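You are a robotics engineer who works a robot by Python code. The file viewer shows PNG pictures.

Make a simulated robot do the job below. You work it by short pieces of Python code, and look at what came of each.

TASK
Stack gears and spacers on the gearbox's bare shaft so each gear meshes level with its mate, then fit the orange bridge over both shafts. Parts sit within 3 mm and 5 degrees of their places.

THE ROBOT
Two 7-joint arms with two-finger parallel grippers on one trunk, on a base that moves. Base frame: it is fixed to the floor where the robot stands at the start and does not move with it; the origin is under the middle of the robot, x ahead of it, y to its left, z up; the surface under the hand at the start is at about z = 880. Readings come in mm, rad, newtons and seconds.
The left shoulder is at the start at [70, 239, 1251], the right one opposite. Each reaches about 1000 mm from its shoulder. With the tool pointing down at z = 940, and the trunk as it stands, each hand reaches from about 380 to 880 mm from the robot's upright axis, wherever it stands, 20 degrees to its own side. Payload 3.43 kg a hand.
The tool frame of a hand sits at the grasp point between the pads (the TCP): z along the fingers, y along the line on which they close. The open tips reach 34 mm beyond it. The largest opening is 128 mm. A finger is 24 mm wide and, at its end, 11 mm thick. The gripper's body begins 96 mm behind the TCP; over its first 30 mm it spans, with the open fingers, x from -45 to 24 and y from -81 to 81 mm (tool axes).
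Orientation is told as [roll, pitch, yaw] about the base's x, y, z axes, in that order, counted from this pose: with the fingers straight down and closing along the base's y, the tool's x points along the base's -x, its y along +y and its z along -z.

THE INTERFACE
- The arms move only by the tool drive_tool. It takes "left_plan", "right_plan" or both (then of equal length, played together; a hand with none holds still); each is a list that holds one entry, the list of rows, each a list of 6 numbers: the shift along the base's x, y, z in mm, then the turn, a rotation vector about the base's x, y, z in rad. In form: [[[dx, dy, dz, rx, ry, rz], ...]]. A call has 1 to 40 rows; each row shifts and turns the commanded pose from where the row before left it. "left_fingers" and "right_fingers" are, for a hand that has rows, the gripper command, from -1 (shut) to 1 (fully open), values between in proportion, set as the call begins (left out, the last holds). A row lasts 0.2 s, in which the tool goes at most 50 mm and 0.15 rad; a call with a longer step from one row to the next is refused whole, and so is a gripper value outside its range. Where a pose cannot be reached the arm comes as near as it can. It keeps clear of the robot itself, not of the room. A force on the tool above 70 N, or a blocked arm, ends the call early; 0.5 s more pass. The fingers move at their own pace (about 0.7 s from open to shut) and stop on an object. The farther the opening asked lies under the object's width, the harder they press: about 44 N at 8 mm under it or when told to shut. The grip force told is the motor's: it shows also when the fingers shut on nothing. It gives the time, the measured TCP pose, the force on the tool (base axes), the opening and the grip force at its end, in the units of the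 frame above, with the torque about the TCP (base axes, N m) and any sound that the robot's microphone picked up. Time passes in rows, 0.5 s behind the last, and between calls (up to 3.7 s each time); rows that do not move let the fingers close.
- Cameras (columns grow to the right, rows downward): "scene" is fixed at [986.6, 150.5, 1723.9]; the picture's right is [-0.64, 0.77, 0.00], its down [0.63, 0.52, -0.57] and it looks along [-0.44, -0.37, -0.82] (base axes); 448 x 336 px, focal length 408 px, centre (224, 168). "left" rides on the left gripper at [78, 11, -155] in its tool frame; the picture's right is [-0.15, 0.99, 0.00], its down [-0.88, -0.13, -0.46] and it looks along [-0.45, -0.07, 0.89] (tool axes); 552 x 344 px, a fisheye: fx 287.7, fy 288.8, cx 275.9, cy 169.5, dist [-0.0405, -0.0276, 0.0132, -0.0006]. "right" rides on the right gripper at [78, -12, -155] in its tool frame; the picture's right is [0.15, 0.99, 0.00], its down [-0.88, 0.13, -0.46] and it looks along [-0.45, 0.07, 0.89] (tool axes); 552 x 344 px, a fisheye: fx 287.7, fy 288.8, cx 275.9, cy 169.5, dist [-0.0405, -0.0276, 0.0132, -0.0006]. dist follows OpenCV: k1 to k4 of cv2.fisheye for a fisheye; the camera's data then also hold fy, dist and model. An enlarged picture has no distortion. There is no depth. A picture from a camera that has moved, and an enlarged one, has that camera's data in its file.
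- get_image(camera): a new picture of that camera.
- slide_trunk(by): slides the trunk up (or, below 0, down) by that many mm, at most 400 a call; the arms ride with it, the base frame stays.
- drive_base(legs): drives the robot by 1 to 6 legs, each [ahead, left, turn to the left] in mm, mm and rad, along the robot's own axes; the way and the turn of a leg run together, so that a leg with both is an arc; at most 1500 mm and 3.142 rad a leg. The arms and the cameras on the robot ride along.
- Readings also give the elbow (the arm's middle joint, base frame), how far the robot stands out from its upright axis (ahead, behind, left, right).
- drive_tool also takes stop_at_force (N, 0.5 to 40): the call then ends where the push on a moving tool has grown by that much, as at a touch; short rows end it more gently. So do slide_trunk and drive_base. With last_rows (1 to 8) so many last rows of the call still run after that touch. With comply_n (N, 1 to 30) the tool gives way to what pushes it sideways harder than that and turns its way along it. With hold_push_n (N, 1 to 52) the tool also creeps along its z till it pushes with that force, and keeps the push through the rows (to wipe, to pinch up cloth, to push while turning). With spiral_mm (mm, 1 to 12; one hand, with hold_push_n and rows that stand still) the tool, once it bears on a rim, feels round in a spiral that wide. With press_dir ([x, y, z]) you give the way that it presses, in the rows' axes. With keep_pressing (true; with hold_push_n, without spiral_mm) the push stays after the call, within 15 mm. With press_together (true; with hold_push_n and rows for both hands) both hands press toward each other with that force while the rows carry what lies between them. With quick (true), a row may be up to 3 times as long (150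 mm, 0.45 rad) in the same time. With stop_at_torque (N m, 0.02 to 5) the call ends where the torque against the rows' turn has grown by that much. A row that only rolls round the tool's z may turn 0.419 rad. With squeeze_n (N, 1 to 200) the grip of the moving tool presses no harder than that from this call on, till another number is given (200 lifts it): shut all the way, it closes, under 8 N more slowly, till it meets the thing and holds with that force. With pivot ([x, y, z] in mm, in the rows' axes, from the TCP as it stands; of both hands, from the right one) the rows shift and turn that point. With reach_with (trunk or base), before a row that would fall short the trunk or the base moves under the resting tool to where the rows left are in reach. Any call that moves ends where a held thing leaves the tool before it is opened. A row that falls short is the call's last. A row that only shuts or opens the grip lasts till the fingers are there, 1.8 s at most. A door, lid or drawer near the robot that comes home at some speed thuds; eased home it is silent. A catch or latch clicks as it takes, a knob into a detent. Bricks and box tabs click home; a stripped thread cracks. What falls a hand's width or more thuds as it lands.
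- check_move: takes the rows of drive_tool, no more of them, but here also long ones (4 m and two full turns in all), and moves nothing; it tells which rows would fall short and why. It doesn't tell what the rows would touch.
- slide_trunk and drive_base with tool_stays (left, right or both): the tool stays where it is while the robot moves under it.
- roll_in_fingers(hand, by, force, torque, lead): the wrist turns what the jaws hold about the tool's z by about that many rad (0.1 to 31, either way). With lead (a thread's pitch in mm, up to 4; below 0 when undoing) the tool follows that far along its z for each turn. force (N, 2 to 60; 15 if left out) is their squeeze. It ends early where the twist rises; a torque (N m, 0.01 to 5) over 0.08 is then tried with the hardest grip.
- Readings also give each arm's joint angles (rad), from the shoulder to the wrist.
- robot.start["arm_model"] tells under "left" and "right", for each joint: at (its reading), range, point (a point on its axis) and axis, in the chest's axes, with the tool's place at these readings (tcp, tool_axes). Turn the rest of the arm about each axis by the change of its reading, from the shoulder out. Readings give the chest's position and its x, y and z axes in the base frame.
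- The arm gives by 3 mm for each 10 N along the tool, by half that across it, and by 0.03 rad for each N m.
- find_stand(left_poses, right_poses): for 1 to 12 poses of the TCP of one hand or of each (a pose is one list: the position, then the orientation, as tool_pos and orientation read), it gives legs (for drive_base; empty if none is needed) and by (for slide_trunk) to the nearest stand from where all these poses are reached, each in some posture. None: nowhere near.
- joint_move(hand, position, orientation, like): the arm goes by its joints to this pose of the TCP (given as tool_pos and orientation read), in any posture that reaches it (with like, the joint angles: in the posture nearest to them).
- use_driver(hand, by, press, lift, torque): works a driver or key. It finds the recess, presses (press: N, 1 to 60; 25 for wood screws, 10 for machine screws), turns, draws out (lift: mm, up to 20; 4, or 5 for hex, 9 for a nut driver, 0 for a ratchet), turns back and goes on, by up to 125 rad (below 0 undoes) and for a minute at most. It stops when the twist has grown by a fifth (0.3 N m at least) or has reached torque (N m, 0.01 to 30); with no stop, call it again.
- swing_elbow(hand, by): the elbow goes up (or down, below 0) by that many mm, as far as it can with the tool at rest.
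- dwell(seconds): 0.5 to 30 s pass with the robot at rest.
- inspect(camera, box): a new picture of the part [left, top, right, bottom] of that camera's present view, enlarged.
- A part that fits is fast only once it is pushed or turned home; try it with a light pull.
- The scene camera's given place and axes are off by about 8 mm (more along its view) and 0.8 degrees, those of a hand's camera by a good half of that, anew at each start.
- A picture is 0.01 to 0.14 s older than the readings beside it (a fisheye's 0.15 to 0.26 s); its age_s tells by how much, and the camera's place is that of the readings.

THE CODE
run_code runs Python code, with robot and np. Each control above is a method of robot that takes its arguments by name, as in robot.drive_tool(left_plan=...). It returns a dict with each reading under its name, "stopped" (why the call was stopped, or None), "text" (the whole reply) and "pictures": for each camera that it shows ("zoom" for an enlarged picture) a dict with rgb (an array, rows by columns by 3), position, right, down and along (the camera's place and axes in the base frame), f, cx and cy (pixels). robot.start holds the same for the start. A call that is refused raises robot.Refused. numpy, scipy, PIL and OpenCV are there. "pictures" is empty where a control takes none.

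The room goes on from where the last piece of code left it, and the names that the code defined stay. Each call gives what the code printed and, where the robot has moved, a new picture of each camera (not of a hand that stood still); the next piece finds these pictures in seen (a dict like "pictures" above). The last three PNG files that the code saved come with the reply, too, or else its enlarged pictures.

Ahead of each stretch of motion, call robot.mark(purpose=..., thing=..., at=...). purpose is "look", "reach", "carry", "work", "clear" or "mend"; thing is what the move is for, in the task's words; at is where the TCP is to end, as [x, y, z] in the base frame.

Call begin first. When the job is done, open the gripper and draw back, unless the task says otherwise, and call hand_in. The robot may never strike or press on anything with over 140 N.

Request:
begin()

```text
The code runs in /workdir/runs/start0.
time: 0.0
left_tool_pos: [553.1, 103.7, 1210.4]
left_orientation: [0.002, 0.001, 0.0]
left_force: [0.1, -0.4, 0.9]
left_wrist_torque: [0.01, 0.0, -0.01]
left_width: 128.1
left_grip_force: 0.0
left_joint angles: [1.761, 0.482, -1.285, 1.792, -1.316, 1.89, -1.766]
left_elbow: [455.5, 408.9, 1330.9]
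right_tool_pos: [444.4, -274.4, 1212.4]
right_orientation: [0.001, 0.002, 0.001]
right_force: [-0.8, 0.1, 0.6]
right_wrist_torque: [0.0, -0.05, -0.01]
right_width: 128.0
right_grip_force: 0.0
right_joint angles: [1.676, 0.915, -1.058, 2.175, -1.152, 2.009, -1.77]
right_elbow: [346.7, -557.9, 1293.8]
trunk travel left (down, up): [-731.0, 209.0]
robot x, y, heading: [-0.3, 0.0, 0.001]
stands out: [599.0, 299.0, 484.0, 643.0]
chest position: [4.9, -1.2, 1250.1]
chest axes: [[1.0, 0.0, -0.004], [0.0, 1.0, 0.0007], [0.004, -0.0007, 1.0]]
at 0 s; pictures: scene, right, left
```

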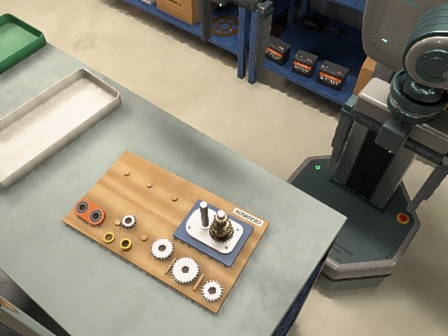

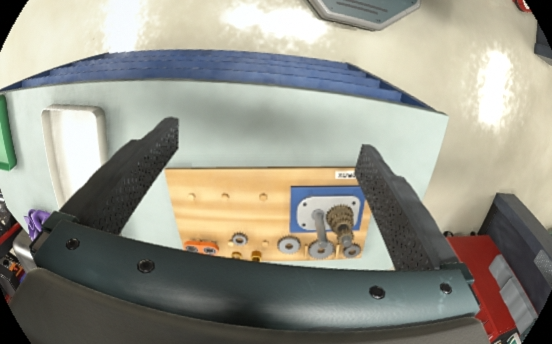

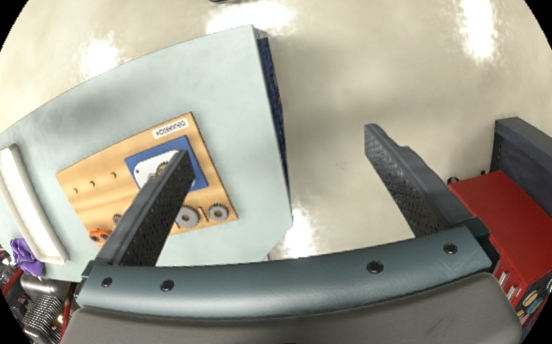

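```python
from PIL import Image
import cv2
print(robot.start.keys())
for k,v in robot.start['pictures'].items():
    print(k,{a:b for a,b in v.items() if a!='rgb'})
def sv(p,name,scale=1):
    im=Image.fromarray(p['rgb'] if isinstance(p,dict) else p)
    if scale!=1: im=im.resize((int(im.width*scale),int(im.height*scale)),Image.LANCZOS)
    im.save(name)
r=robot.inspect(camera='scene',box=[50,140,280,320]); Z0=r['pictures']['zoom']; print({a:b for a,b in Z0.items() if a!='rgb'},Z0['rgb'].shape, r['text'])
r=robot.inspect(camera='scene',box=[170,185,270,270]); Z1=r['pictures']['zoom']
r=robot.inspect(camera='right',box=[270,170,380,270]); Z2=r['pictures']['zoom']
sv(Z0,'a.png',2);sv(Z1,'b.png',2);sv(Z2,'c.png',2)
```

```text
dict_keys(['stopped', 'text', 'time', 'left_tool_pos', 'left_orientation', 'left_force', 'left_wrist_torque', 'left_width', 'left_grip_force', 'left_joint angles', 'left_elbow', 'right_tool_pos', 'right_orientation', 'right_force', 'right_wrist_torque', 'right_width', 'right_grip_force', 'right_joint angles', 'right_elbow', 'trunk travel left (down, up)', 'robot x, y, heading', 'stands out', 'chest position', 'chest axes', 'pictures', 'arm_model'])
scene {'position': array([ 986.6,  150.5, 1723.9]), 'right': array([-0.6366,  0.7712,  0.    ]), 'down': array([ 0.6318,  0.5216, -0.5734]), 'along': array([-0.4422, -0.3651, -0.8193]), 'f': 408.0, 'cx': 224.0, 'cy': 168.0, 'age_s': 0.087}
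right {'position': array([ 367.2, -286.4, 1368.4]), 'right': array([-0.1461,  0.9893,  0.0012]), 'down': array([0.881 , 0.1296, 0.455 ]), 'along': array([ 0.45  ,  0.0675, -0.8904]), 'f': 287.7, 'cx': 275.9, 'cy': 169.5, 'fy': 288.8, 'dist': array([-0.0405, -0.0276,  0.0132, -0.0006]), 'model': 'fisheye', 'age_s': 0.221}
left {'position': array([ 476.1,  116.2, 1365.3]), 'right': array([1.461e-01, 9.892e-01, 4.000e-04]), 'down': array([ 0.8808, -0.1304,  0.4551]), 'along': array([ 0.4503, -0.0661, -0.8904]), 'f': 287.7, 'cx': 275.9, 'cy': 169.5, 'fy': 288.8, 'dist': array([-0.0405, -0.0276,  0.0132, -0.0006]), 'model': 'fisheye', 'age_s': 0.158}
{'position': array([ 986.6,  150.5, 1723.9]), 'right': array([-0.6366,  0.7712,  0.    ]), 'down': array([ 0.6318,  0.5216, -0.5734]), 'along': array([-0.4422, -0.3651, -0.8193]), 'f': 761.7, 'cx': 334.1, 'cy': 52.3, 'age_s': 0.087} (336, 448, 3) 1.87 times; it has an f, cx and cy of its own
at 0 s; pictures: a.png, b.png, c.png
```

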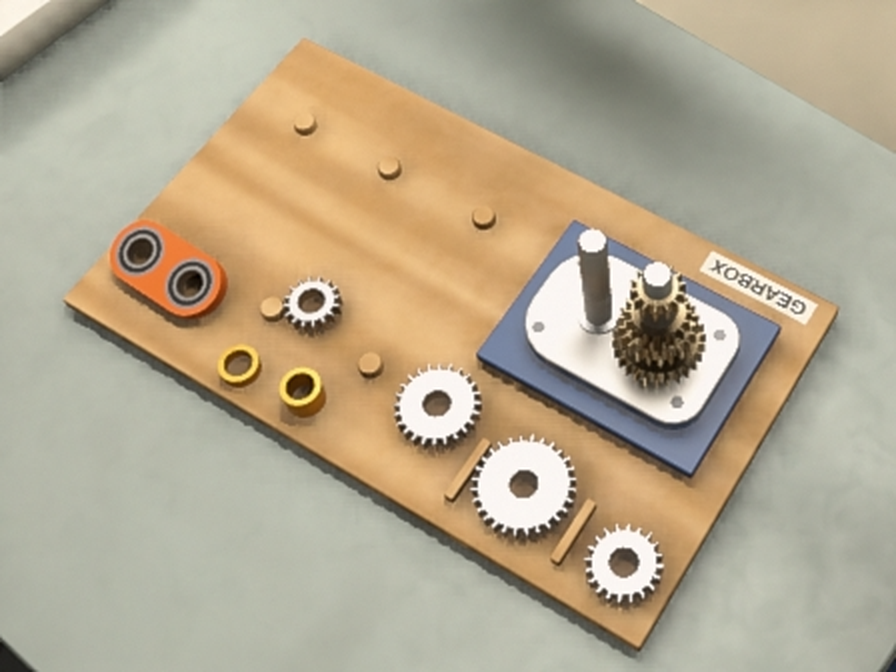

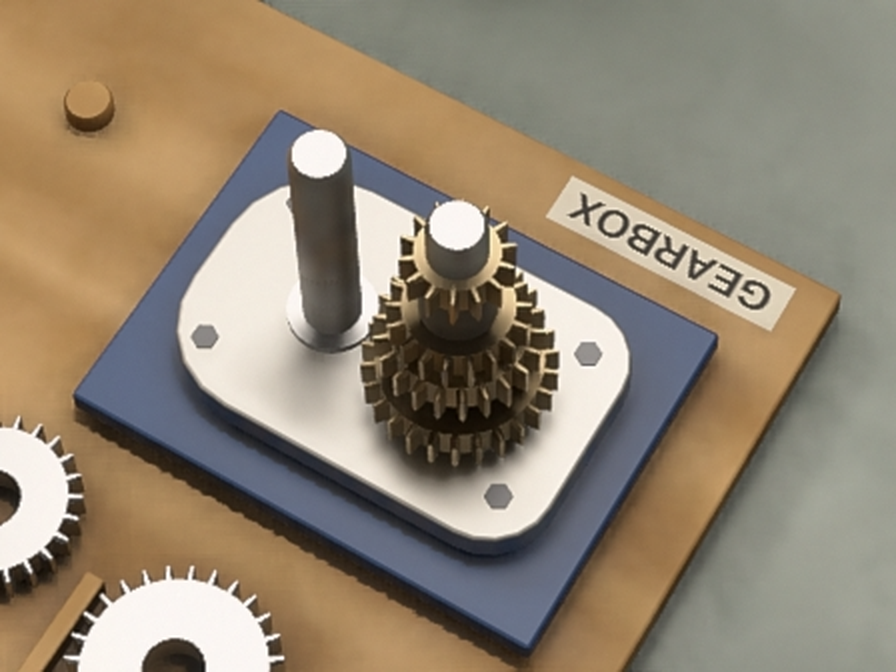

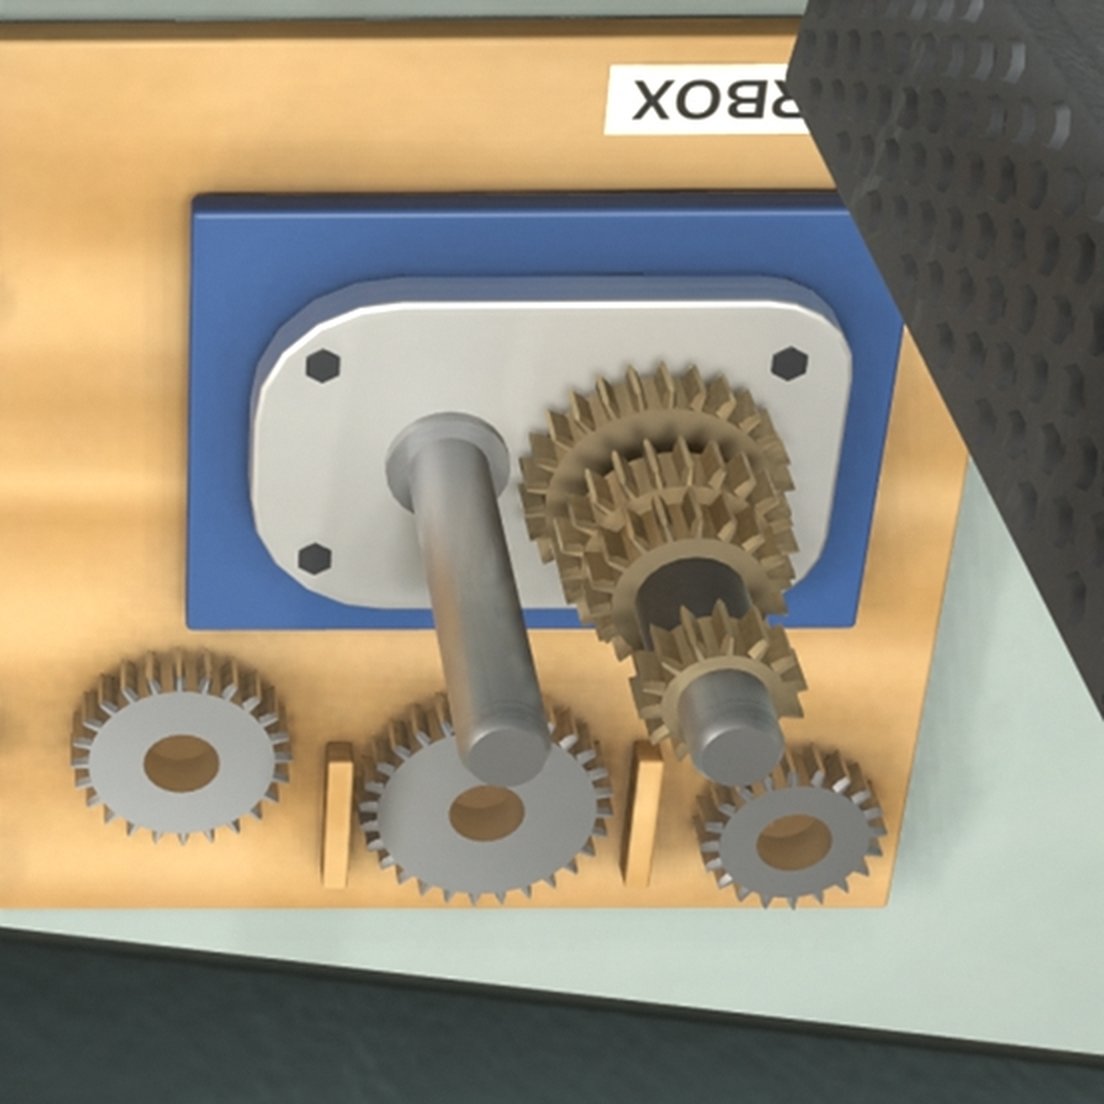

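```python
def zoom(cam,box):
    r=robot.inspect(camera=cam,box=box); Z=r['pictures']['zoom']; print(r['text'],Z['rgb'].shape,Z['f']); return Z
L1=zoom('left',[110,115,215,220]); 
L2=zoom('left',[75,180,240,260]);
R2=zoom('right',[175,195,285,275])
sv(L1,'a.png',2);sv(L2,'b.png',2);sv(R2,'c.png',2)
```

```text
4.17 times; it has an f, cx and cy of its own (552, 552, 3) 1198.7
2.40 times; it has an f, cx and cy of its own (552, 552, 3) 691.8
4.53 times; it has an f, cx and cy of its own (552, 552, 3) 1304.5
at 0 s; pictures: a.png, b.png, c.png
```

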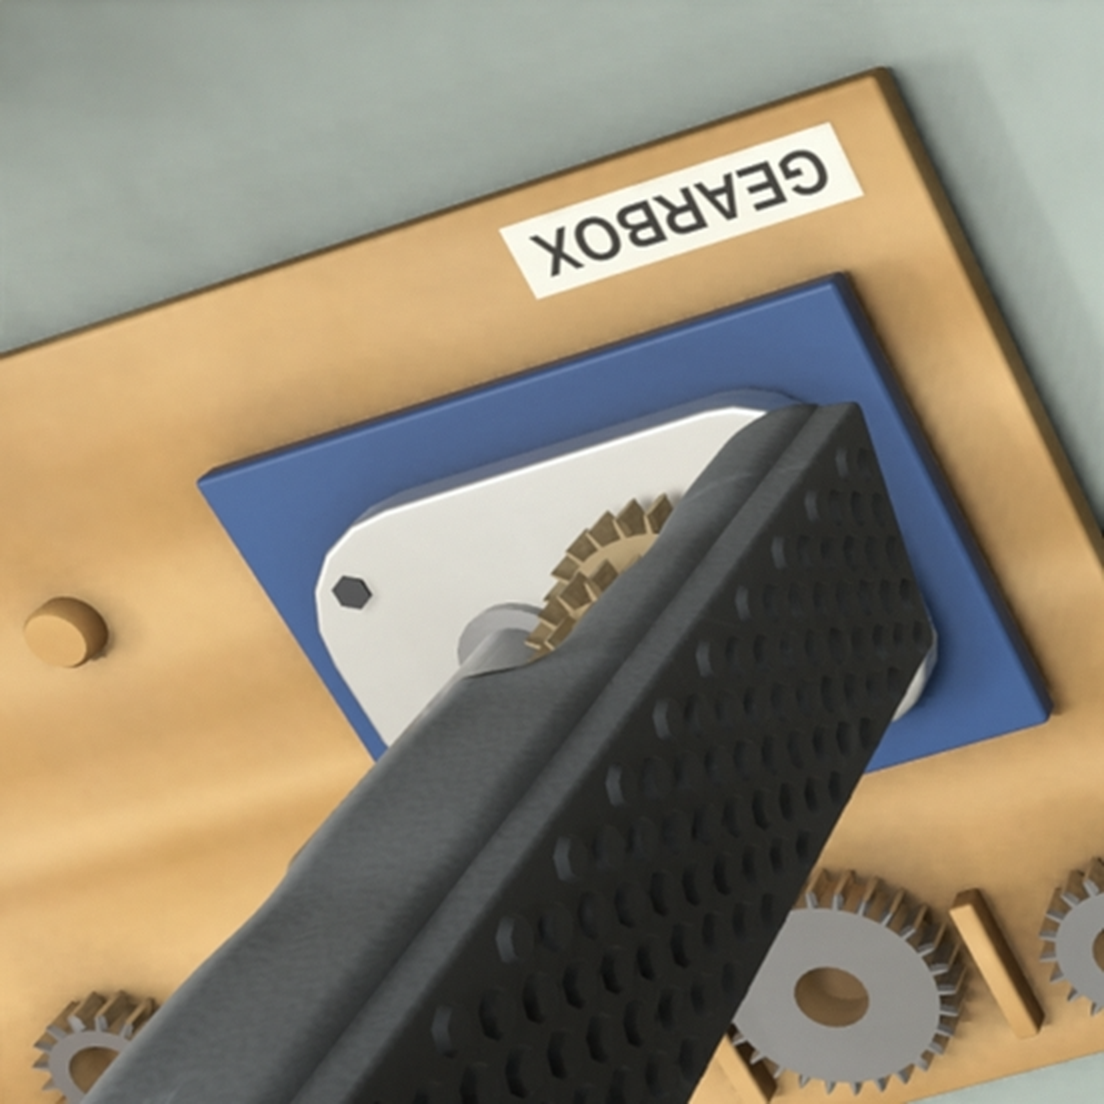

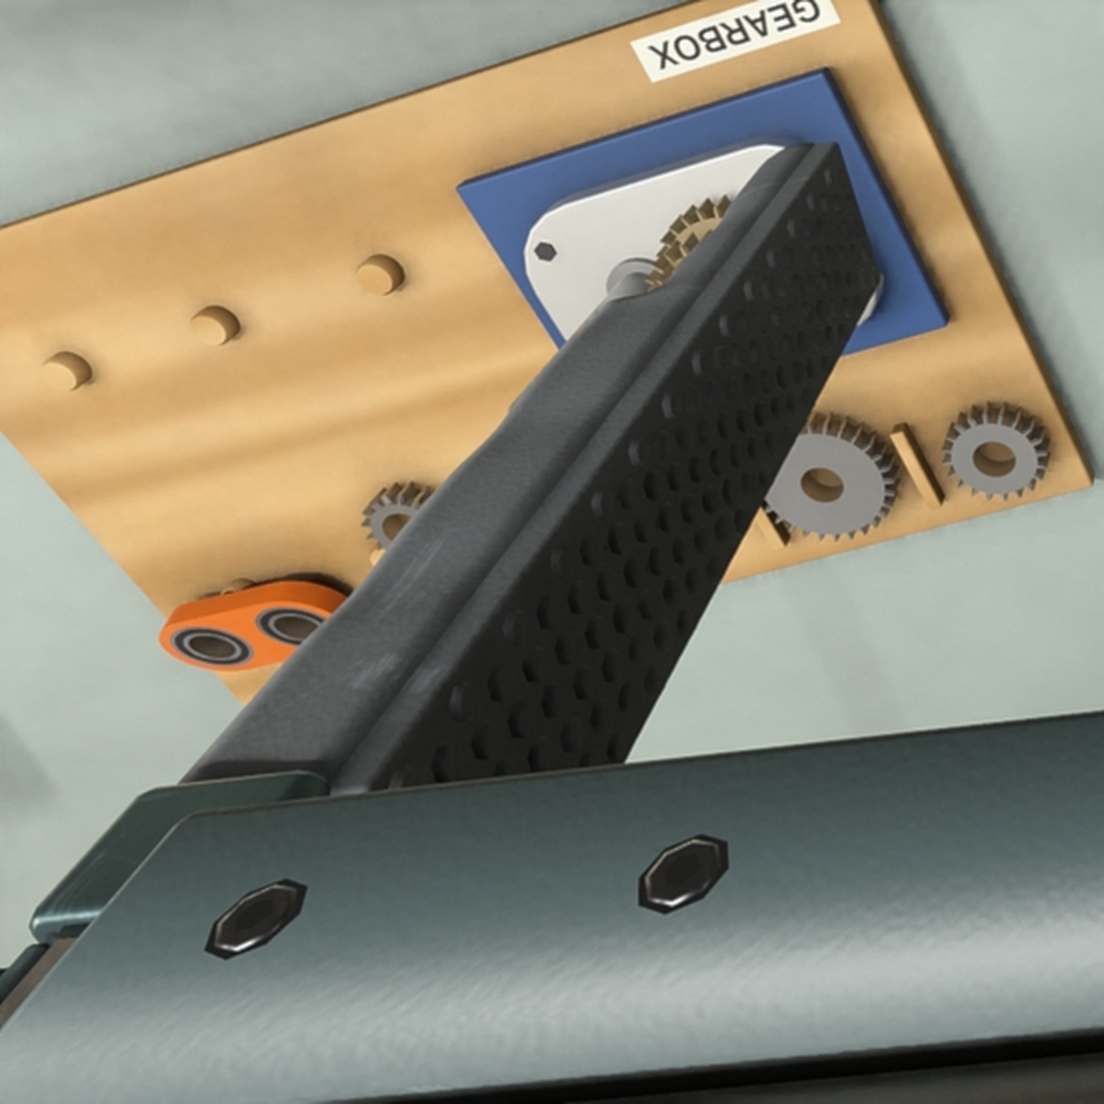

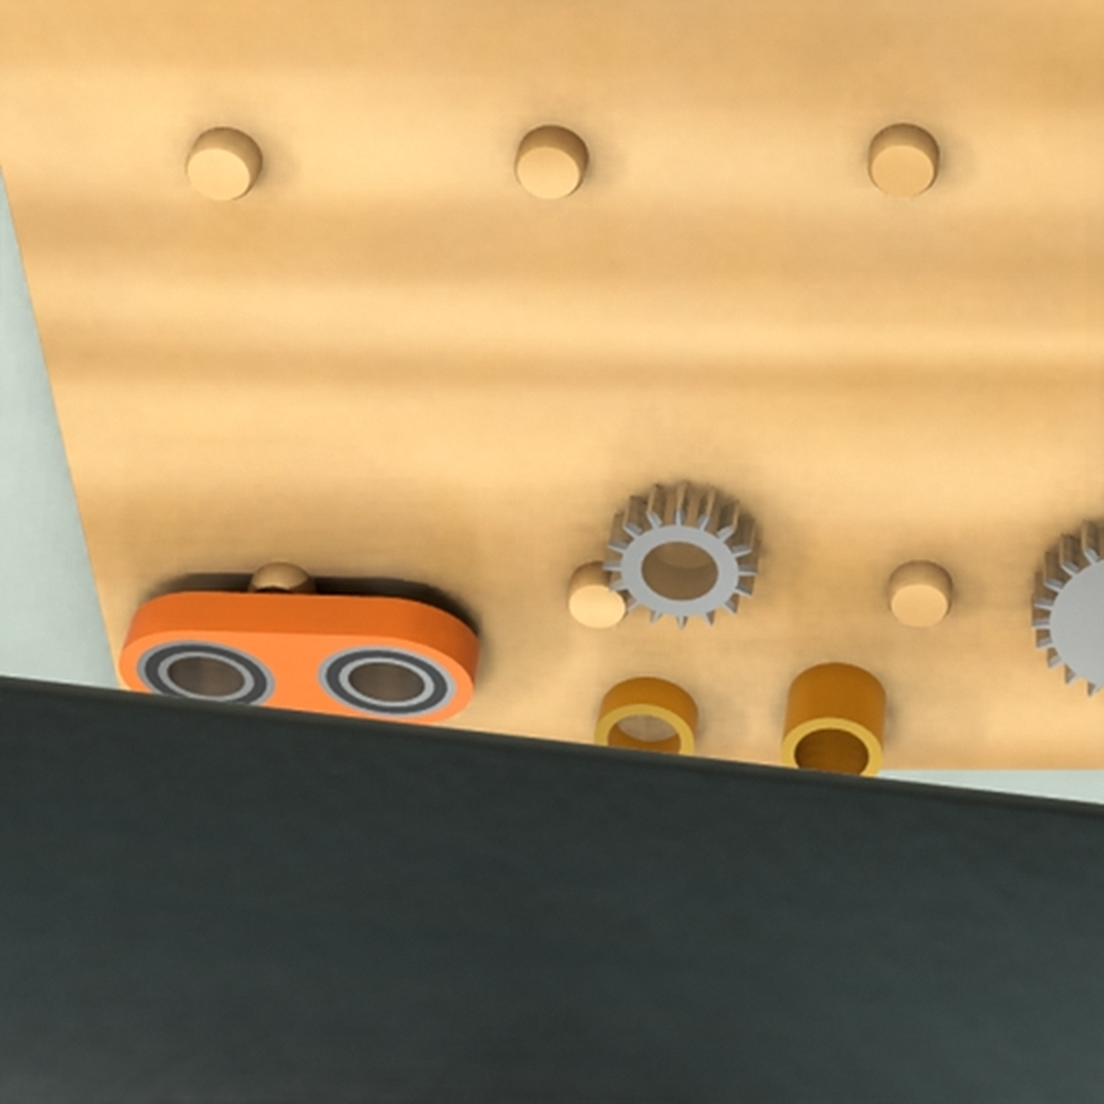

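```python
S3=zoom('scene',[62,186,137,242]); 
S4=zoom('scene',[95,205,170,261]);
S5=zoom('scene',[145,235,235,305])
sv(S3,'a.png',2.5);sv(S4,'b.png',2.5);sv(S5,'c.png',2.5)
```

```text
5.97 times; it has an f, cx and cy of its own (336, 448, 3) 2437.4
5.97 times; it has an f, cx and cy of its own (336, 448, 3) 2437.4
4.80 times; it has an f, cx and cy of its own (336, 448, 3) 1958.6
at 0 s; pictures: a.png, b.png, c.png
```

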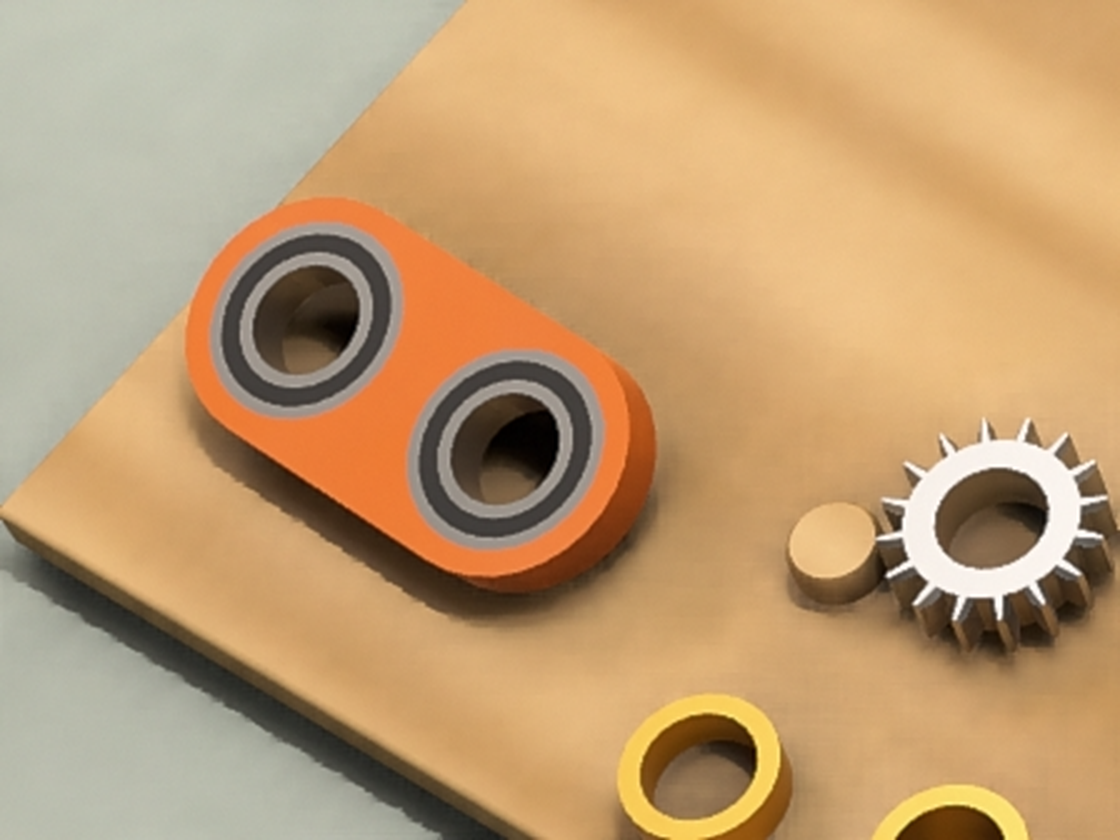

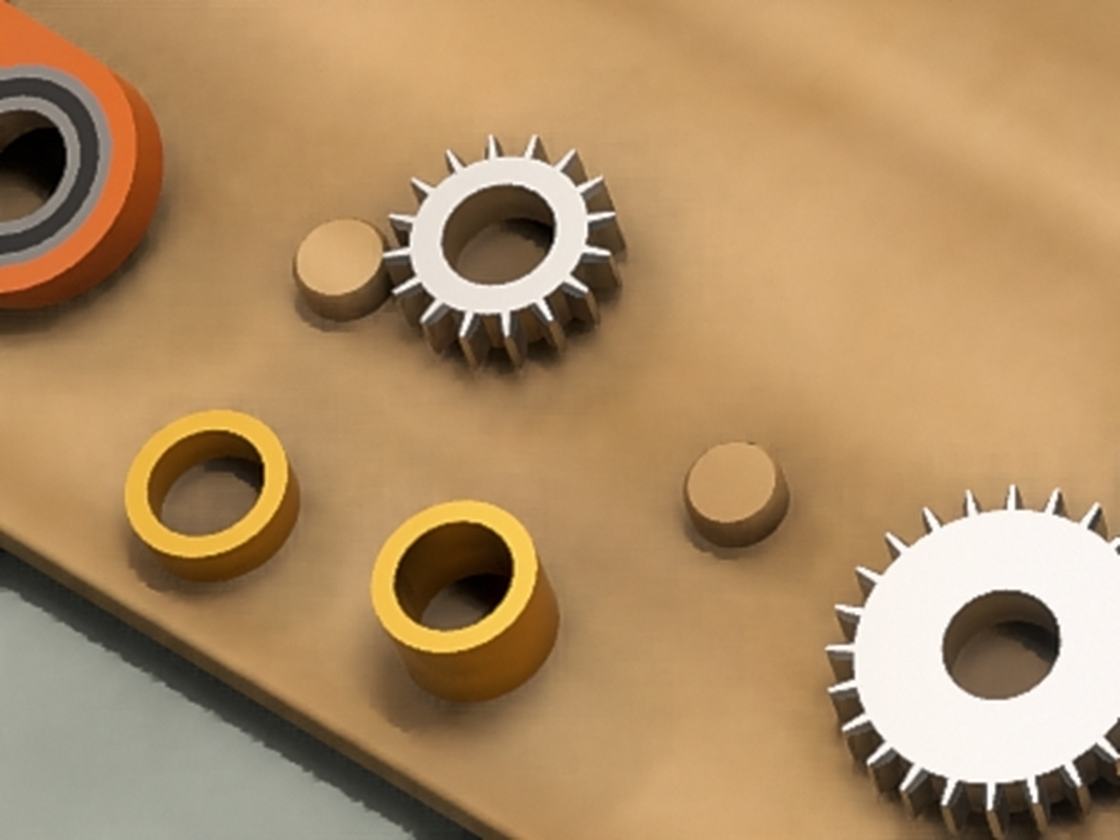

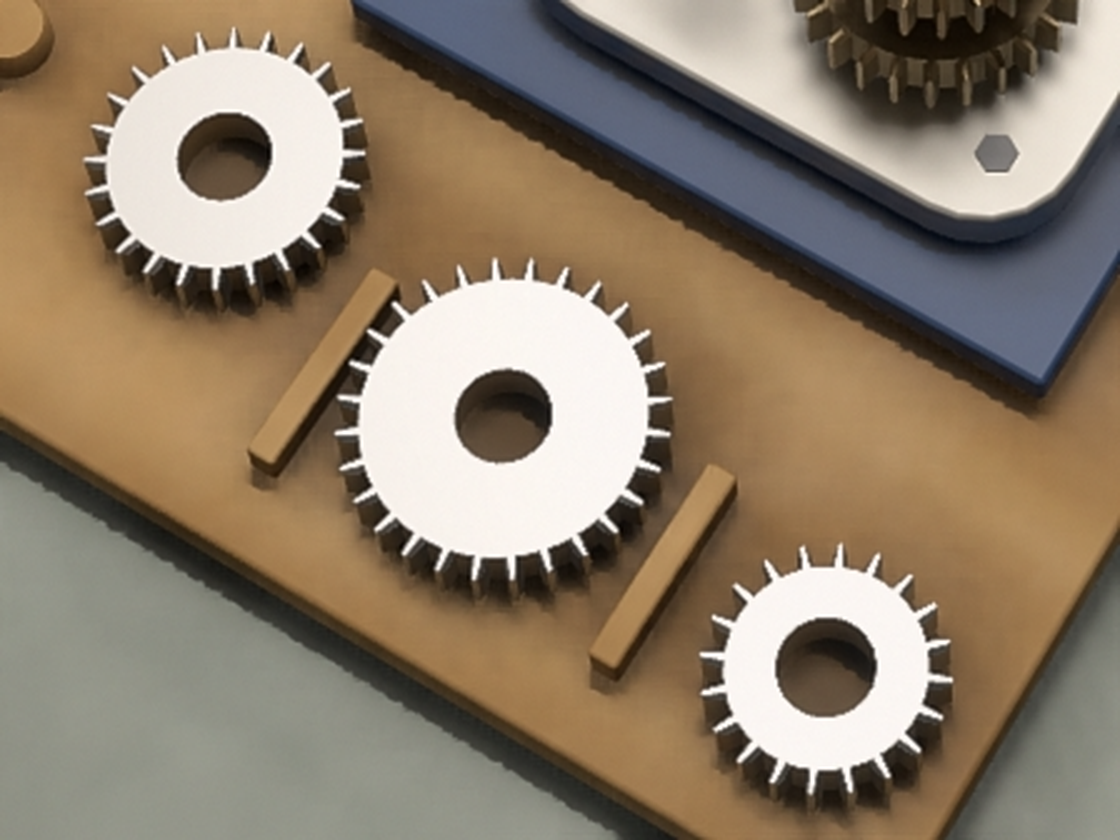

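```python
def ray(P,u,v,s=1):
    # u,v in picture scaled by s
    u=(u+0.5)/s-0.5; v=(v+0.5)/s-0.5
    if P.get('model')=='fisheye':
        K=np.array([[P['f'],0,P['cx']],[0,P['fy'],P['cy']],[0,0,1]])
        x,y=cv2.fisheye.undistortPoints(np.array([[[u,v]]],float),K,np.array(P['dist']))[0,0]
    else:
        x=(u-P['cx'])/P['f']; y=(v-P['cy'])/P.get('fy',P['f'])
    d=x*np.array(P['right'])+y*np.array(P['down'])+np.array(P['along'])
    return np.array(P['position']),d/np.linalg.norm(d)
def onz(P,u,v,z,s=1):
    o,d=ray(P,u,v,s); return o+d*(z-o[2])/d[2]
def tri(rs):
    A=np.zeros((3,3));b=np.zeros(3)
    for o,d in rs:
        M=np.eye(3)-np.outer(d,d);A+=M;b+=M@o
    p=np.linalg.solve(A,b)
    return p,[round(float(np.linalg.norm(np.cross(p-o,d))),1) for o,d in rs]
def proj(P,X,s=1):
    X=np.atleast_2d(X)-np.array(P['position'])
    c=np.stack([X@np.array(P['right']),X@np.array(P['down']),X@np.array(P['along'])],1)
    if P.get('model')=='fisheye':
        K=np.array([[P['f'],0,P['cx']],[0,P['fy'],P['cy']],[0,0,1]])
        uv=cv2.fisheye.distortPoints((c[:,:2]/c[:,2:])[None],K,np.array(P['dist']))[0]
    else:
        uv=np.stack([P['cx']+P['f']*c[:,0]/c[:,2],P['cy']+P.get('fy',P['f'])*c[:,1]/c[:,2]],1)
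    return (uv+0.5)*s-0.5
np.set_printoptions(precision=2,suppress=True,linewidth=150)
for Z in (Z1,Z2,L1,R2): print({a:b for a,b in Z.items() if a!='rgb'})
print('bare top',tri([ray(Z1,319,153,2),ray(Z2,507,755,2)]))
print('mate top',tri([ray(Z1,456,224,2),ray(Z2,737,755,2)]))
print('bolt near +y',tri([ray(Z1,588,354,2),ray(Z2,790,363,2)]))
print('bolt far -y',tri([ray(Z1,204,336,2),ray(Z2,315,559,2)]))
print('bolt near -y',tri([ray(L1,351,592,2),ray(Z2,323,365,2)]))
print('blue near -y',tri([ray(Z1,281,111,2),ray(Z2,192,211,2),ray(L1,198,484,2)]))
print('blue far -y',tri([ray(Z1,75,398,2),ray(Z2,187,628,2)]))
print('blue far +y',tri([ray(Z1,528,646,2),ray(Z2,855,625,2),ray(L1,1046,719,2)]))
print('g24',tri([ray(S5,225,157,2.5),ray(Z2,181,763,2)]))
print('g28',tri([ray(S5,503,415,2.5),ray(Z2,487,812,2),ray(L1,831,996,2)]))
print('g20',tri([ray(S5,826,667,2.5),ray(Z2,794,841,2),ray(L2,994,459,2)]))
print('g16',tri([ray(S4,499,234,2.5),ray(R2,680,570,2)]))
print('sp short',tri([ray(S4,206,483,2.5),ray(R2,645,741,2)]))
print('sp long',tri([ray(S4,455,576,2.5),ray(R2,831,754,2)]))
print('br1',tri([ray(S3,306,320,2.5),ray(R2,205,676,2),ray(L2,212,647,2)]))
print('br2',tri([ray(S3,505,449,2.5),ray(R2,387,681,2)]))
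print('peg',tri([ray(S4,733,483,2.5),ray(R2,918,599,2)]))
```

```text
{'position': array([ 986.6,  150.5, 1723.9]), 'right': array([-0.64,  0.77,  0.  ]), 'down': array([ 0.63,  0.52, -0.57]), 'along': array([-0.44, -0.37, -0.82]), 'f': 1613.0, 'cx': 239.8, 'cy': -67.2, 'age_s': 0.087}
{'position': array([ 367.2, -286.4, 1368.4]), 'right': array([-0.15,  0.99,  0.  ]), 'down': array([0.88, 0.13, 0.46]), 'along': array([ 0.45,  0.07, -0.89]), 'f': 1304.5, 'cx': 27.9, 'cy': 22.9, 'age_s': 0.221}
{'position': array([ 476.1,  116.2, 1365.3]), 'right': array([0.15, 0.99, 0.  ]), 'down': array([ 0.88, -0.13,  0.46]), 'along': array([ 0.45, -0.07, -0.89]), 'f': 1198.7, 'cx': 810.0, 'cy': 285.9, 'age_s': 0.158}
{'position': array([ 367.2, -286.4, 1368.4]), 'right': array([-0.15,  0.99,  0.  ]), 'down': array([0.88, 0.13, 0.46]), 'along': array([ 0.45,  0.07, -0.89]), 'f': 1304.5, 'cx': 508.1, 'cy': -46.7, 'age_s': 0.221}
bare top (array([ 690.38, -151.05,  993.81]), [2.1, 2.1])
mate top (array([ 683.9 , -109.28,  994.6 ]), [1.4, 1.4])
bolt near +y (array([653.87, -85.27, 904.26]), [0.2, 0.2])
bolt far -y (array([ 718.93, -173.93,  903.9 ]), [2.0, 2.0])
bolt near -y (array([ 668.2 , -185.45,  910.37]), [2.8, 2.8])
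blue near -y (array([ 644.54, -214.62,  893.59]), [5.6, 2.9, 5.6])
blue far -y (array([ 752.46, -195.39,  890.34]), [3.1, 3.1])
blue far +y (array([728.05, -48.5 , 897.85]), [2.8, 2.2, 3.9])
g24 (array([ 790.26, -190.8 ,  893.59]), [2.8, 2.8])
g28 (array([ 794.1 , -118.35,  899.03]), [4.0, 1.9, 4.1])
g20 (array([791.85, -44.69, 899.8 ]), [3.1, 1.8, 3.9])
g16 (array([ 790.49, -299.74,  891.74]), [4.0, 4.0])
sp short (array([ 846.6 , -303.43,  890.59]), [4.1, 4.1])
sp long (array([ 835.01, -258.55,  900.06]), [3.8, 3.8])
br1 (array([ 835.66, -407.07,  901.19]), [8.0, 4.6, 6.0])
br2 (array([ 830.73, -365.16,  895.53]), [4.8, 4.8])
peg (array([ 795.74, -243.37,  887.19]), [3.3, 3.3])
at 0 s; pictures: none, as the robot has not moved
```

```python
S6=zoom('scene',[180,196,255,252]); 
R3=zoom('right',[300,190,375,265])
sv(S6,'a.png',3);sv(R3,'b.png',2)
for n,P,s,pts,z in [('g24',S5,2.5,[(84,162),(365,153),(178,157),(272,157)],895),('g28',S5,2.5,[(335,433),(671,400),(455,417),(552,412)],897),('g20',S5,2.5,[(700,656),(952,679),(776,667),(877,667)],897),('g16',S4,2.5,[(383,258),(615,216),(443,240),(556,228)],893),('sp',S4,2.5,[(125,490),(289,476),(149,489),(264,478)],890),('sp',S4,2.5,[(372,583),(539,570),(396,581),(514,571)],900),('shaft',Z1,2,[(289,165),(353,163),(293,153),(347,153)],992)]:
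    q=[onz(P,*p,z,s) for p in pts]
    print(n,np.linalg.norm(q[0]-q[1]),np.linalg.norm(q[2]-q[3]))
```

```text
5.97 times; it has an f, cx and cy of its own (336, 448, 3) 2437.4
6.53 times; it has an f, cx and cy of its own (552, 552, 3) 1878.1
g24 50.92749351314403 17.078399766695128
g28 58.955075728623754 17.004513195277948
g20 43.16800363439647 17.20323033837635
g16 35.1864687567345 17.10112862126962
sp 24.22648747750476 16.97532283987793
sp 24.205668630712292 17.097838816426403
shaft 16.64049206837491 14.077217733208181
at 0 s; pictures: a.png, b.png
```

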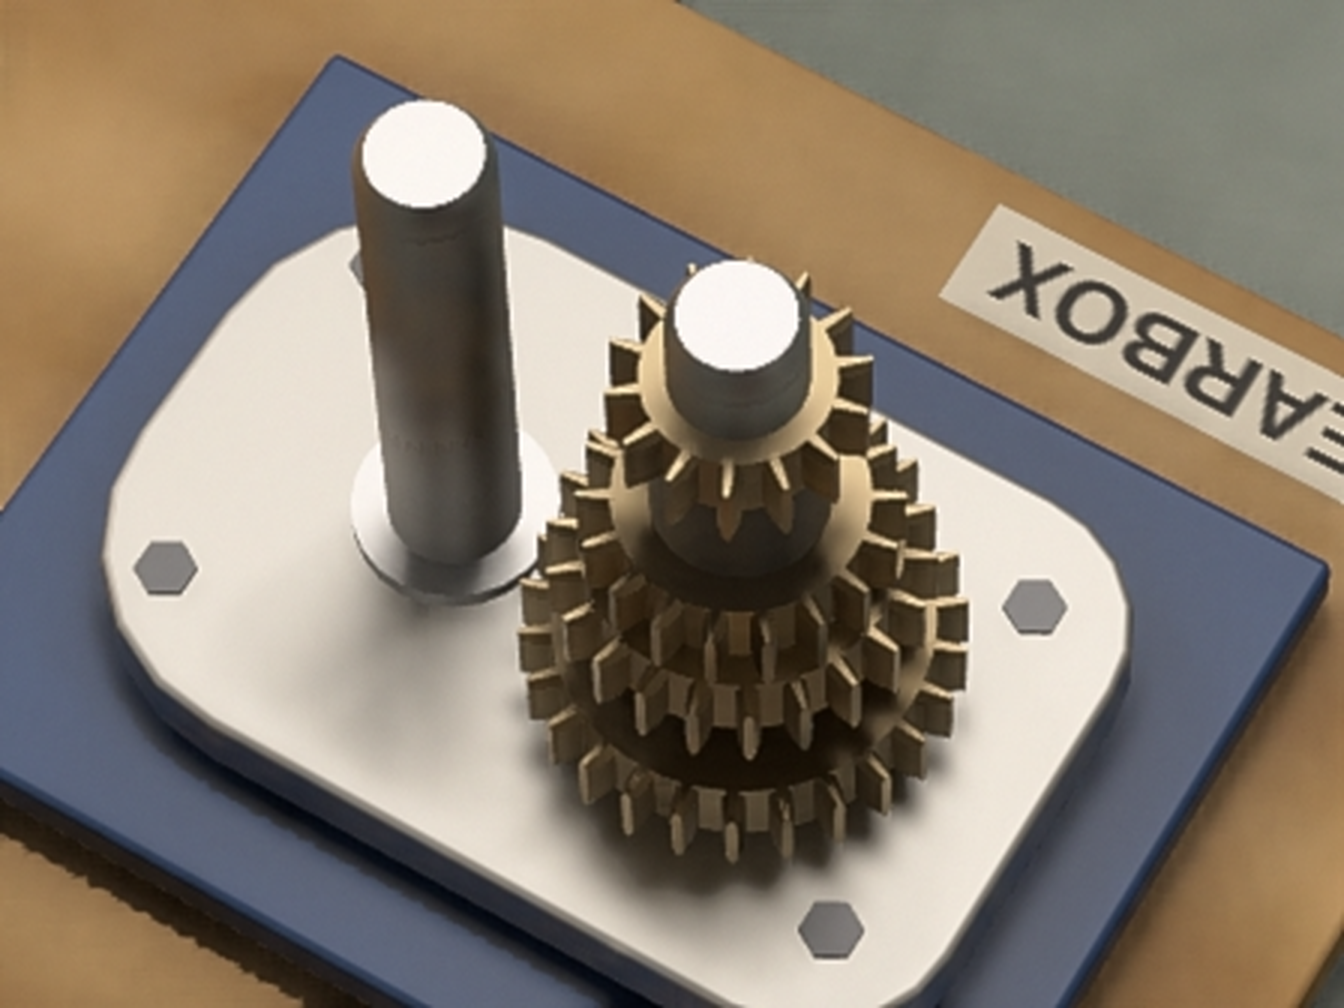

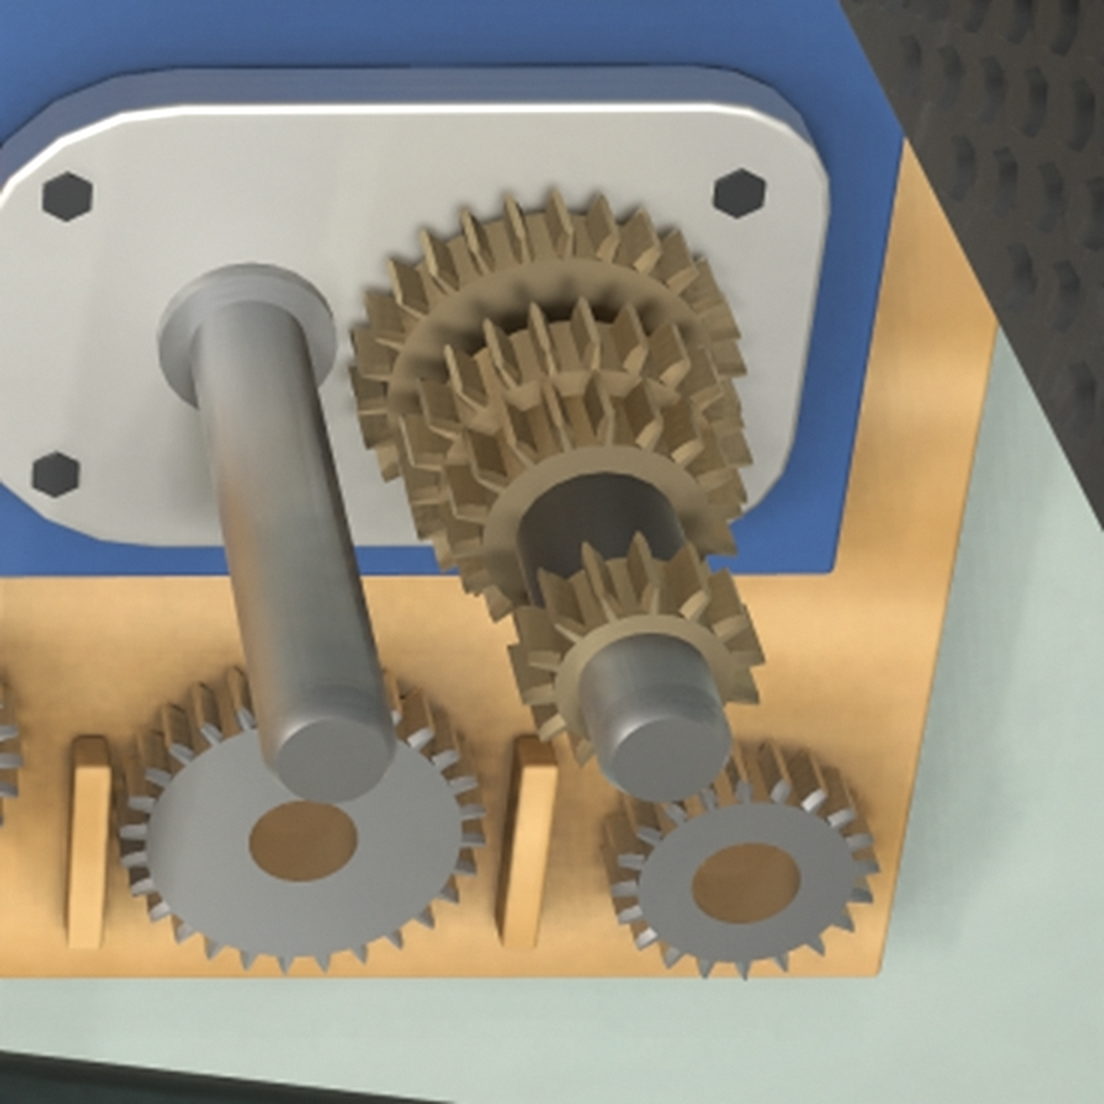

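```python
print(robot.start['arm_model']['right'])
SC=robot.start['pictures']['scene']; RC=robot.start['pictures']['right']; LC=robot.start['pictures']['left']
print('table edge',onz(SC,346,216,870),onz(SC,48,44,870),onz(RC,446,142,870),onz(RC,250,92,870),onz(RC,60,89,870))
print('base',onz(SC,290,178,200),onz(SC,310,157,200),onz(SC,335,275,200),onz(SC,420,225,200),onz(RC,355,28,200),onz(RC,320,15,200))
for yaw in (1.72,-1.42):
    poses=[[690,-151,940,0,0,yaw],[690,-151,1060,0,0,yaw],[792,-45,918,0,0,yaw],[792,-45,1050,0,0,yaw],[846,-303,918,0,0,yaw],[833,-386,920,0,0,yaw],[833,-386,1000,0,0,yaw]]
    r=robot.find_stand(right_poses=poses); print(r['text'])
```

```text
{'at': [1.67534, 0.91385, -1.05802, 2.17468, -1.15244, 2.00887, -1.76976], 'range': [[-1.15192, 2.96706], [-0.40143, 2.56563], [-2.56563, 2.56563], [0.03491, 2.51327], [-2.86234, 2.86234], [-2.00713, 2.00713], [-3.00197, 3.00197]], 'point': [[64.9, -162.4, 0.7], [64.9, -238.5, 0.8], [143.0, -340.3, 9.4], [345.6, -560.4, 47.8], [392.7, -476.1, 105.7], [433.0, -272.9, 202.9], [433.4, -272.9, 147.9]], 'axis': [[0.0, -1.0, 0.0007], [0.1084, -0.0007, -0.9941], [0.607, -0.7919, 0.0668], [-0.4807, -0.299, 0.8244], [0.1762, 0.888, 0.4248], [-0.9802, 0.1979, -0.007], [0.0071, -0.0007, -1.0]], 'slides': [False, False, False, False, False, False, False], 'tcp': [434.7, -273.1, -33.1], 'tool_axes': [[-1.0, 0.0002, -0.0071], [0.0002, 1.0, -0.0007], [0.0071, -0.0007, -1.0]]}
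table edge [449.06  80.08 870.  ] [ 510.55 -983.08  870.  ] [500.42 103.62 870.  ] [ 474.95 -315.93  870.  ] [ 490.65 -753.56  870.  ]
base [  17.98 -265.63  200.  ] [-138.39 -260.14  200.  ] [279.87 121.43 200.  ] [-131.24  283.08  200.  ] [276.16  25.68 200.  ] [ 254.51 -124.99  200.  ]
legs: [[75.0, -75.0, 0.0], [0.0, 0.0, 0.524]]
by: 0.0
legs: [[75.0, -75.0, 0.0], [0.0, 0.0, 0.524]]
by: 0.0
at 0 s; pictures: scene
```

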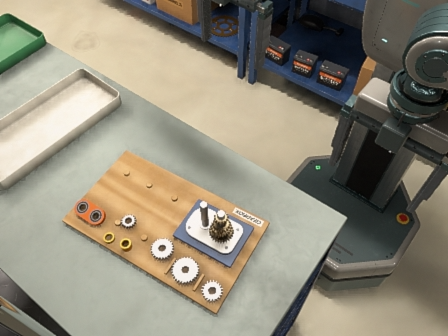

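```python
from scipy.spatial.transform import Rotation as Rot
from scipy.optimize import least_squares
AM=robot.start['arm_model']['right']
R0=np.diag([-1.,1,-1])
def rpy2R(o): return Rot.from_euler('xyz',o).as_matrix()@R0
def fk(q,cp,ca=np.eye(3)):
    R=np.eye(3);t=np.zeros(3);el=None
    for i in range(7):
        a=np.array(AM['axis'][i]);a=a/np.linalg.norm(a);p=np.array(AM['point'][i])
        Ri=Rot.from_rotvec(a*(q[i]-AM['at'][i])).as_matrix()
        if i==3: el=R@p+t
        t=R@(p-Ri@p)+t;R=R@Ri
    C=np.array(ca).T
    return C@(R@np.array(AM['tcp'])+t)+cp, C@R@np.array(AM['tool_axes']).T, C@el+cp
lo,hi=np.array(AM['range']).T
def ik(p,R,cp,q0):
    def f(q):
        a,b,_=fk(q,cp)
        return np.r_[a-p,300*Rot.from_matrix(b@R.T).as_rotvec(),1.0*(q-q0)]
    s=least_squares(f,np.clip(q0,lo+.03,hi-.03),bounds=(lo+.02,hi-.02))
    return s.x,np.linalg.norm(s.fun[:6])
for cp in ([5,0,1250],[5,0,1100],[115,0,1250],[115,-40,1200]):
  print(cp)
  for yaw in (1.72,-1.42):
    for p in [[690,-151,940],[690,-151,1060],[792,-45,918],[846,-303,918],[833,-386,920]]:
        q0=np.array(AM['at']); q0[6]-=yaw
        q,e=ik(np.array(p),rpy2R([0,0,yaw]),np.array(cp),q0)
        print(yaw,p,q,round(e,1),fk(q,np.array(cp))[2])
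```

```text
[5, 0, 1250]
1.72 [690, -151, 940] [ 1.99  0.27 -2.55  1.88 -1.88  0.64 -2.98] 128.4 [ 462.31 -333.24 1397.93]
1.72 [690, -151, 1060] [ 2.21  0.27 -2.55  2.   -1.76  0.64 -2.98] 154.8 [ 419.71 -333.81 1481.34]
1.72 [792, -45, 918] [ 1.89  0.06 -2.55  1.57 -1.81  0.53 -2.98] 162.9 [ 485.34 -246.09 1360.18]
1.72 [846, -303, 918] [ 1.81  0.47 -2.55  1.56 -2.22  0.52 -2.98] 213.0 [ 455.22 -416.13 1318.55]
1.72 [833, -386, 920] [ 1.78  0.61 -2.55  1.55 -2.36  0.49 -2.98] 225.5 [ 429.83 -467.27 1303.03]
-1.42 [690, -151, 940] [ 1.37  0.46 -1.43  1.4  -1.75  1.59 -0.8 ] 0.0 [ 461.18 -399.95 1176.85]
-1.42 [690, -151, 1060] [ 1.52  0.46 -1.36  1.41 -1.64  1.75 -0.78] 0.0 [ 468.05 -399.65 1239.02]
-1.42 [792, -45, 918] [ 1.42 -0.01 -1.52  0.56 -1.69  1.47 -1.15] 0.0 [ 493.57 -199.83 1190.46]
-1.42 [846, -303, 918] [ 1.43  0.16 -1.47  0.17 -1.67  1.43 -1.71] 13.4 [ 494.77 -274.1  1197.4 ]
-1.42 [833, -386, 920] [ 1.43  0.27 -1.47  0.17 -1.66  1.43 -1.81] 12.0 [ 488.57 -319.75 1198.44]
[5, 0, 1100]
1.72 [690, -151, 940] [ 2.27  0.27 -2.55  2.02 -1.74  0.64 -2.98] 163.0 [ 406.82 -333.76 1349.82]
1.72 [690, -151, 1060] [ 1.64  0.44 -1.17  1.86 -1.53  1.99 -2.98] 201.4 [ 467.62 -395.03 1144.86]
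1.72 [792, -45, 918] [ 2.14  0.07 -2.55  1.71 -1.7   0.53 -2.98] 190.1 [ 443.73 -249.79 1312.28]
1.72 [846, -303, 918] [ 2.06  0.48 -2.55  1.72 -2.08  0.63 -2.98] 243.4 [ 425.57 -418.74 1260.86]
1.72 [833, -386, 920] [ 2.05  0.61 -2.55  1.74 -2.19  0.66 -2.98] 260.0 [ 404.26 -467.19 1244.  ]
-1.42 [690, -151, 940] [ 1.56  0.45 -1.35  1.4  -1.62  1.79 -0.78] 0.0 [ 469.19 -397.15 1105.37]
-1.42 [690, -151, 1060] [ 1.73  0.4  -1.3   1.27 -1.52  1.94 -0.82] 0.0 [ 469.82 -377.14 1174.67]
-1.42 [792, -45, 918] [ 1.61  0.01 -1.47  0.61 -1.63  1.67 -1.12] 0.0 [ 497.98 -209.26 1123.47]
-1.42 [846, -303, 918] [ 1.63  0.16 -1.48  0.17 -1.66  1.63 -1.71] 10.1 [ 497.06 -274.39 1130.31]
-1.42 [833, -386, 920] [ 1.63  0.27 -1.49  0.18 -1.66  1.63 -1.81] 8.9 [ 490.61 -320.26 1131.45]
[115, 0, 1250]
1.72 [690, -151, 940] [ 2.05  0.29 -2.55  2.09 -1.82  0.67 -2.98] 80.6 [ 560.92 -341.92 1420.32]
1.72 [690, -151, 1060] [ 2.3   0.28 -2.55  2.21 -1.68  0.65 -2.98] 111.0 [ 506.45 -338.94 1511.32]
1.72 [792, -45, 918] [ 1.96  0.06 -2.55  1.78 -1.73  0.56 -2.98] 113.0 [ 585.63 -244.22 1392.07]
1.72 [846, -303, 918] [ 1.89  0.52 -2.55  1.83 -2.15  0.69 -2.98] 174.1 [ 549.11 -436.89 1345.32]
1.72 [833, -386, 920] [ 1.87  0.67 -2.55  1.85 -2.27  0.72 -2.98] 194.2 [ 520.07 -489.33 1328.14]
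-1.42 [690, -151, 940] [ 1.3   0.6  -1.39  1.83 -1.78  1.65 -0.52] 0.0 [ 539.95 -453.43 1156.98]
-1.42 [690, -151, 1060] [ 1.46  0.59 -1.3   1.84 -1.6   1.8  -0.48] 0.0 [ 552.42 -450.47 1220.29]
-1.42 [792, -45, 918] [ 1.36  0.26 -1.48  1.31 -1.78  1.55 -0.68] 0.0 [ 593.51 -318.49 1166.17]
-1.42 [846, -303, 918] [ 1.36  0.6  -1.43  1.17 -1.74  1.52 -1.16] 0.0 [ 544.35 -453.97 1177.43]
-1.42 [833, -386, 920] [ 1.35  0.72 -1.42  1.17 -1.73  1.51 -1.29] 0.0 [ 514.99 -498.2  1180.76]
[115, -40, 1200]
1.72 [690, -151, 940] [ 2.17  0.19 -2.55  2.11 -1.69  0.61 -2.98] 86.3 [ 544.82 -341.73 1418.61]
1.72 [690, -151, 1060] [ 1.48  0.42 -1.18  2.06 -1.56  1.99 -2.98] 119.3 [ 583.24 -425.21 1180.24]
1.72 [792, -45, 918] [ 2.07 -0.02 -2.55  1.79 -1.62  0.52 -2.98] 122.0 [ 568.52 -250.97 1381.96]
1.72 [846, -303, 918] [ 1.99  0.46 -2.55  1.88 -2.04  0.7  -2.98] 173.6 [ 548.73 -451.21 1337.72]
1.72 [833, -386, 920] [ 1.98  0.6  -2.55  1.92 -2.14  0.76 -2.98] 192.3 [ 523.77 -505.94 1321.78]
-1.42 [690, -151, 940] [ 1.37  0.51 -1.37  1.82 -1.71  1.71 -0.44] 0.0 [ 562.73 -461.24 1132.41]
-1.42 [690, -151, 1060] [ 1.54  0.49 -1.28  1.79 -1.53  1.85 -0.42] 0.0 [ 572.3  -453.58 1201.46]
-1.42 [792, -45, 918] [ 1.43  0.19 -1.46  1.27 -1.73  1.61 -0.65] 0.0 [ 603.4  -325.54 1145.45]
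-1.42 [846, -303, 918] [ 1.42  0.56 -1.42  1.21 -1.71  1.6  -1.08] 0.0 [ 556.9  -478.33 1150.09]
-1.42 [833, -386, 920] [ 1.41  0.69 -1.4   1.24 -1.71  1.6  -1.19] 0.0 [ 526.19 -528.06 1151.49]
at 0 s; pictures: none, as the robot has not moved
```

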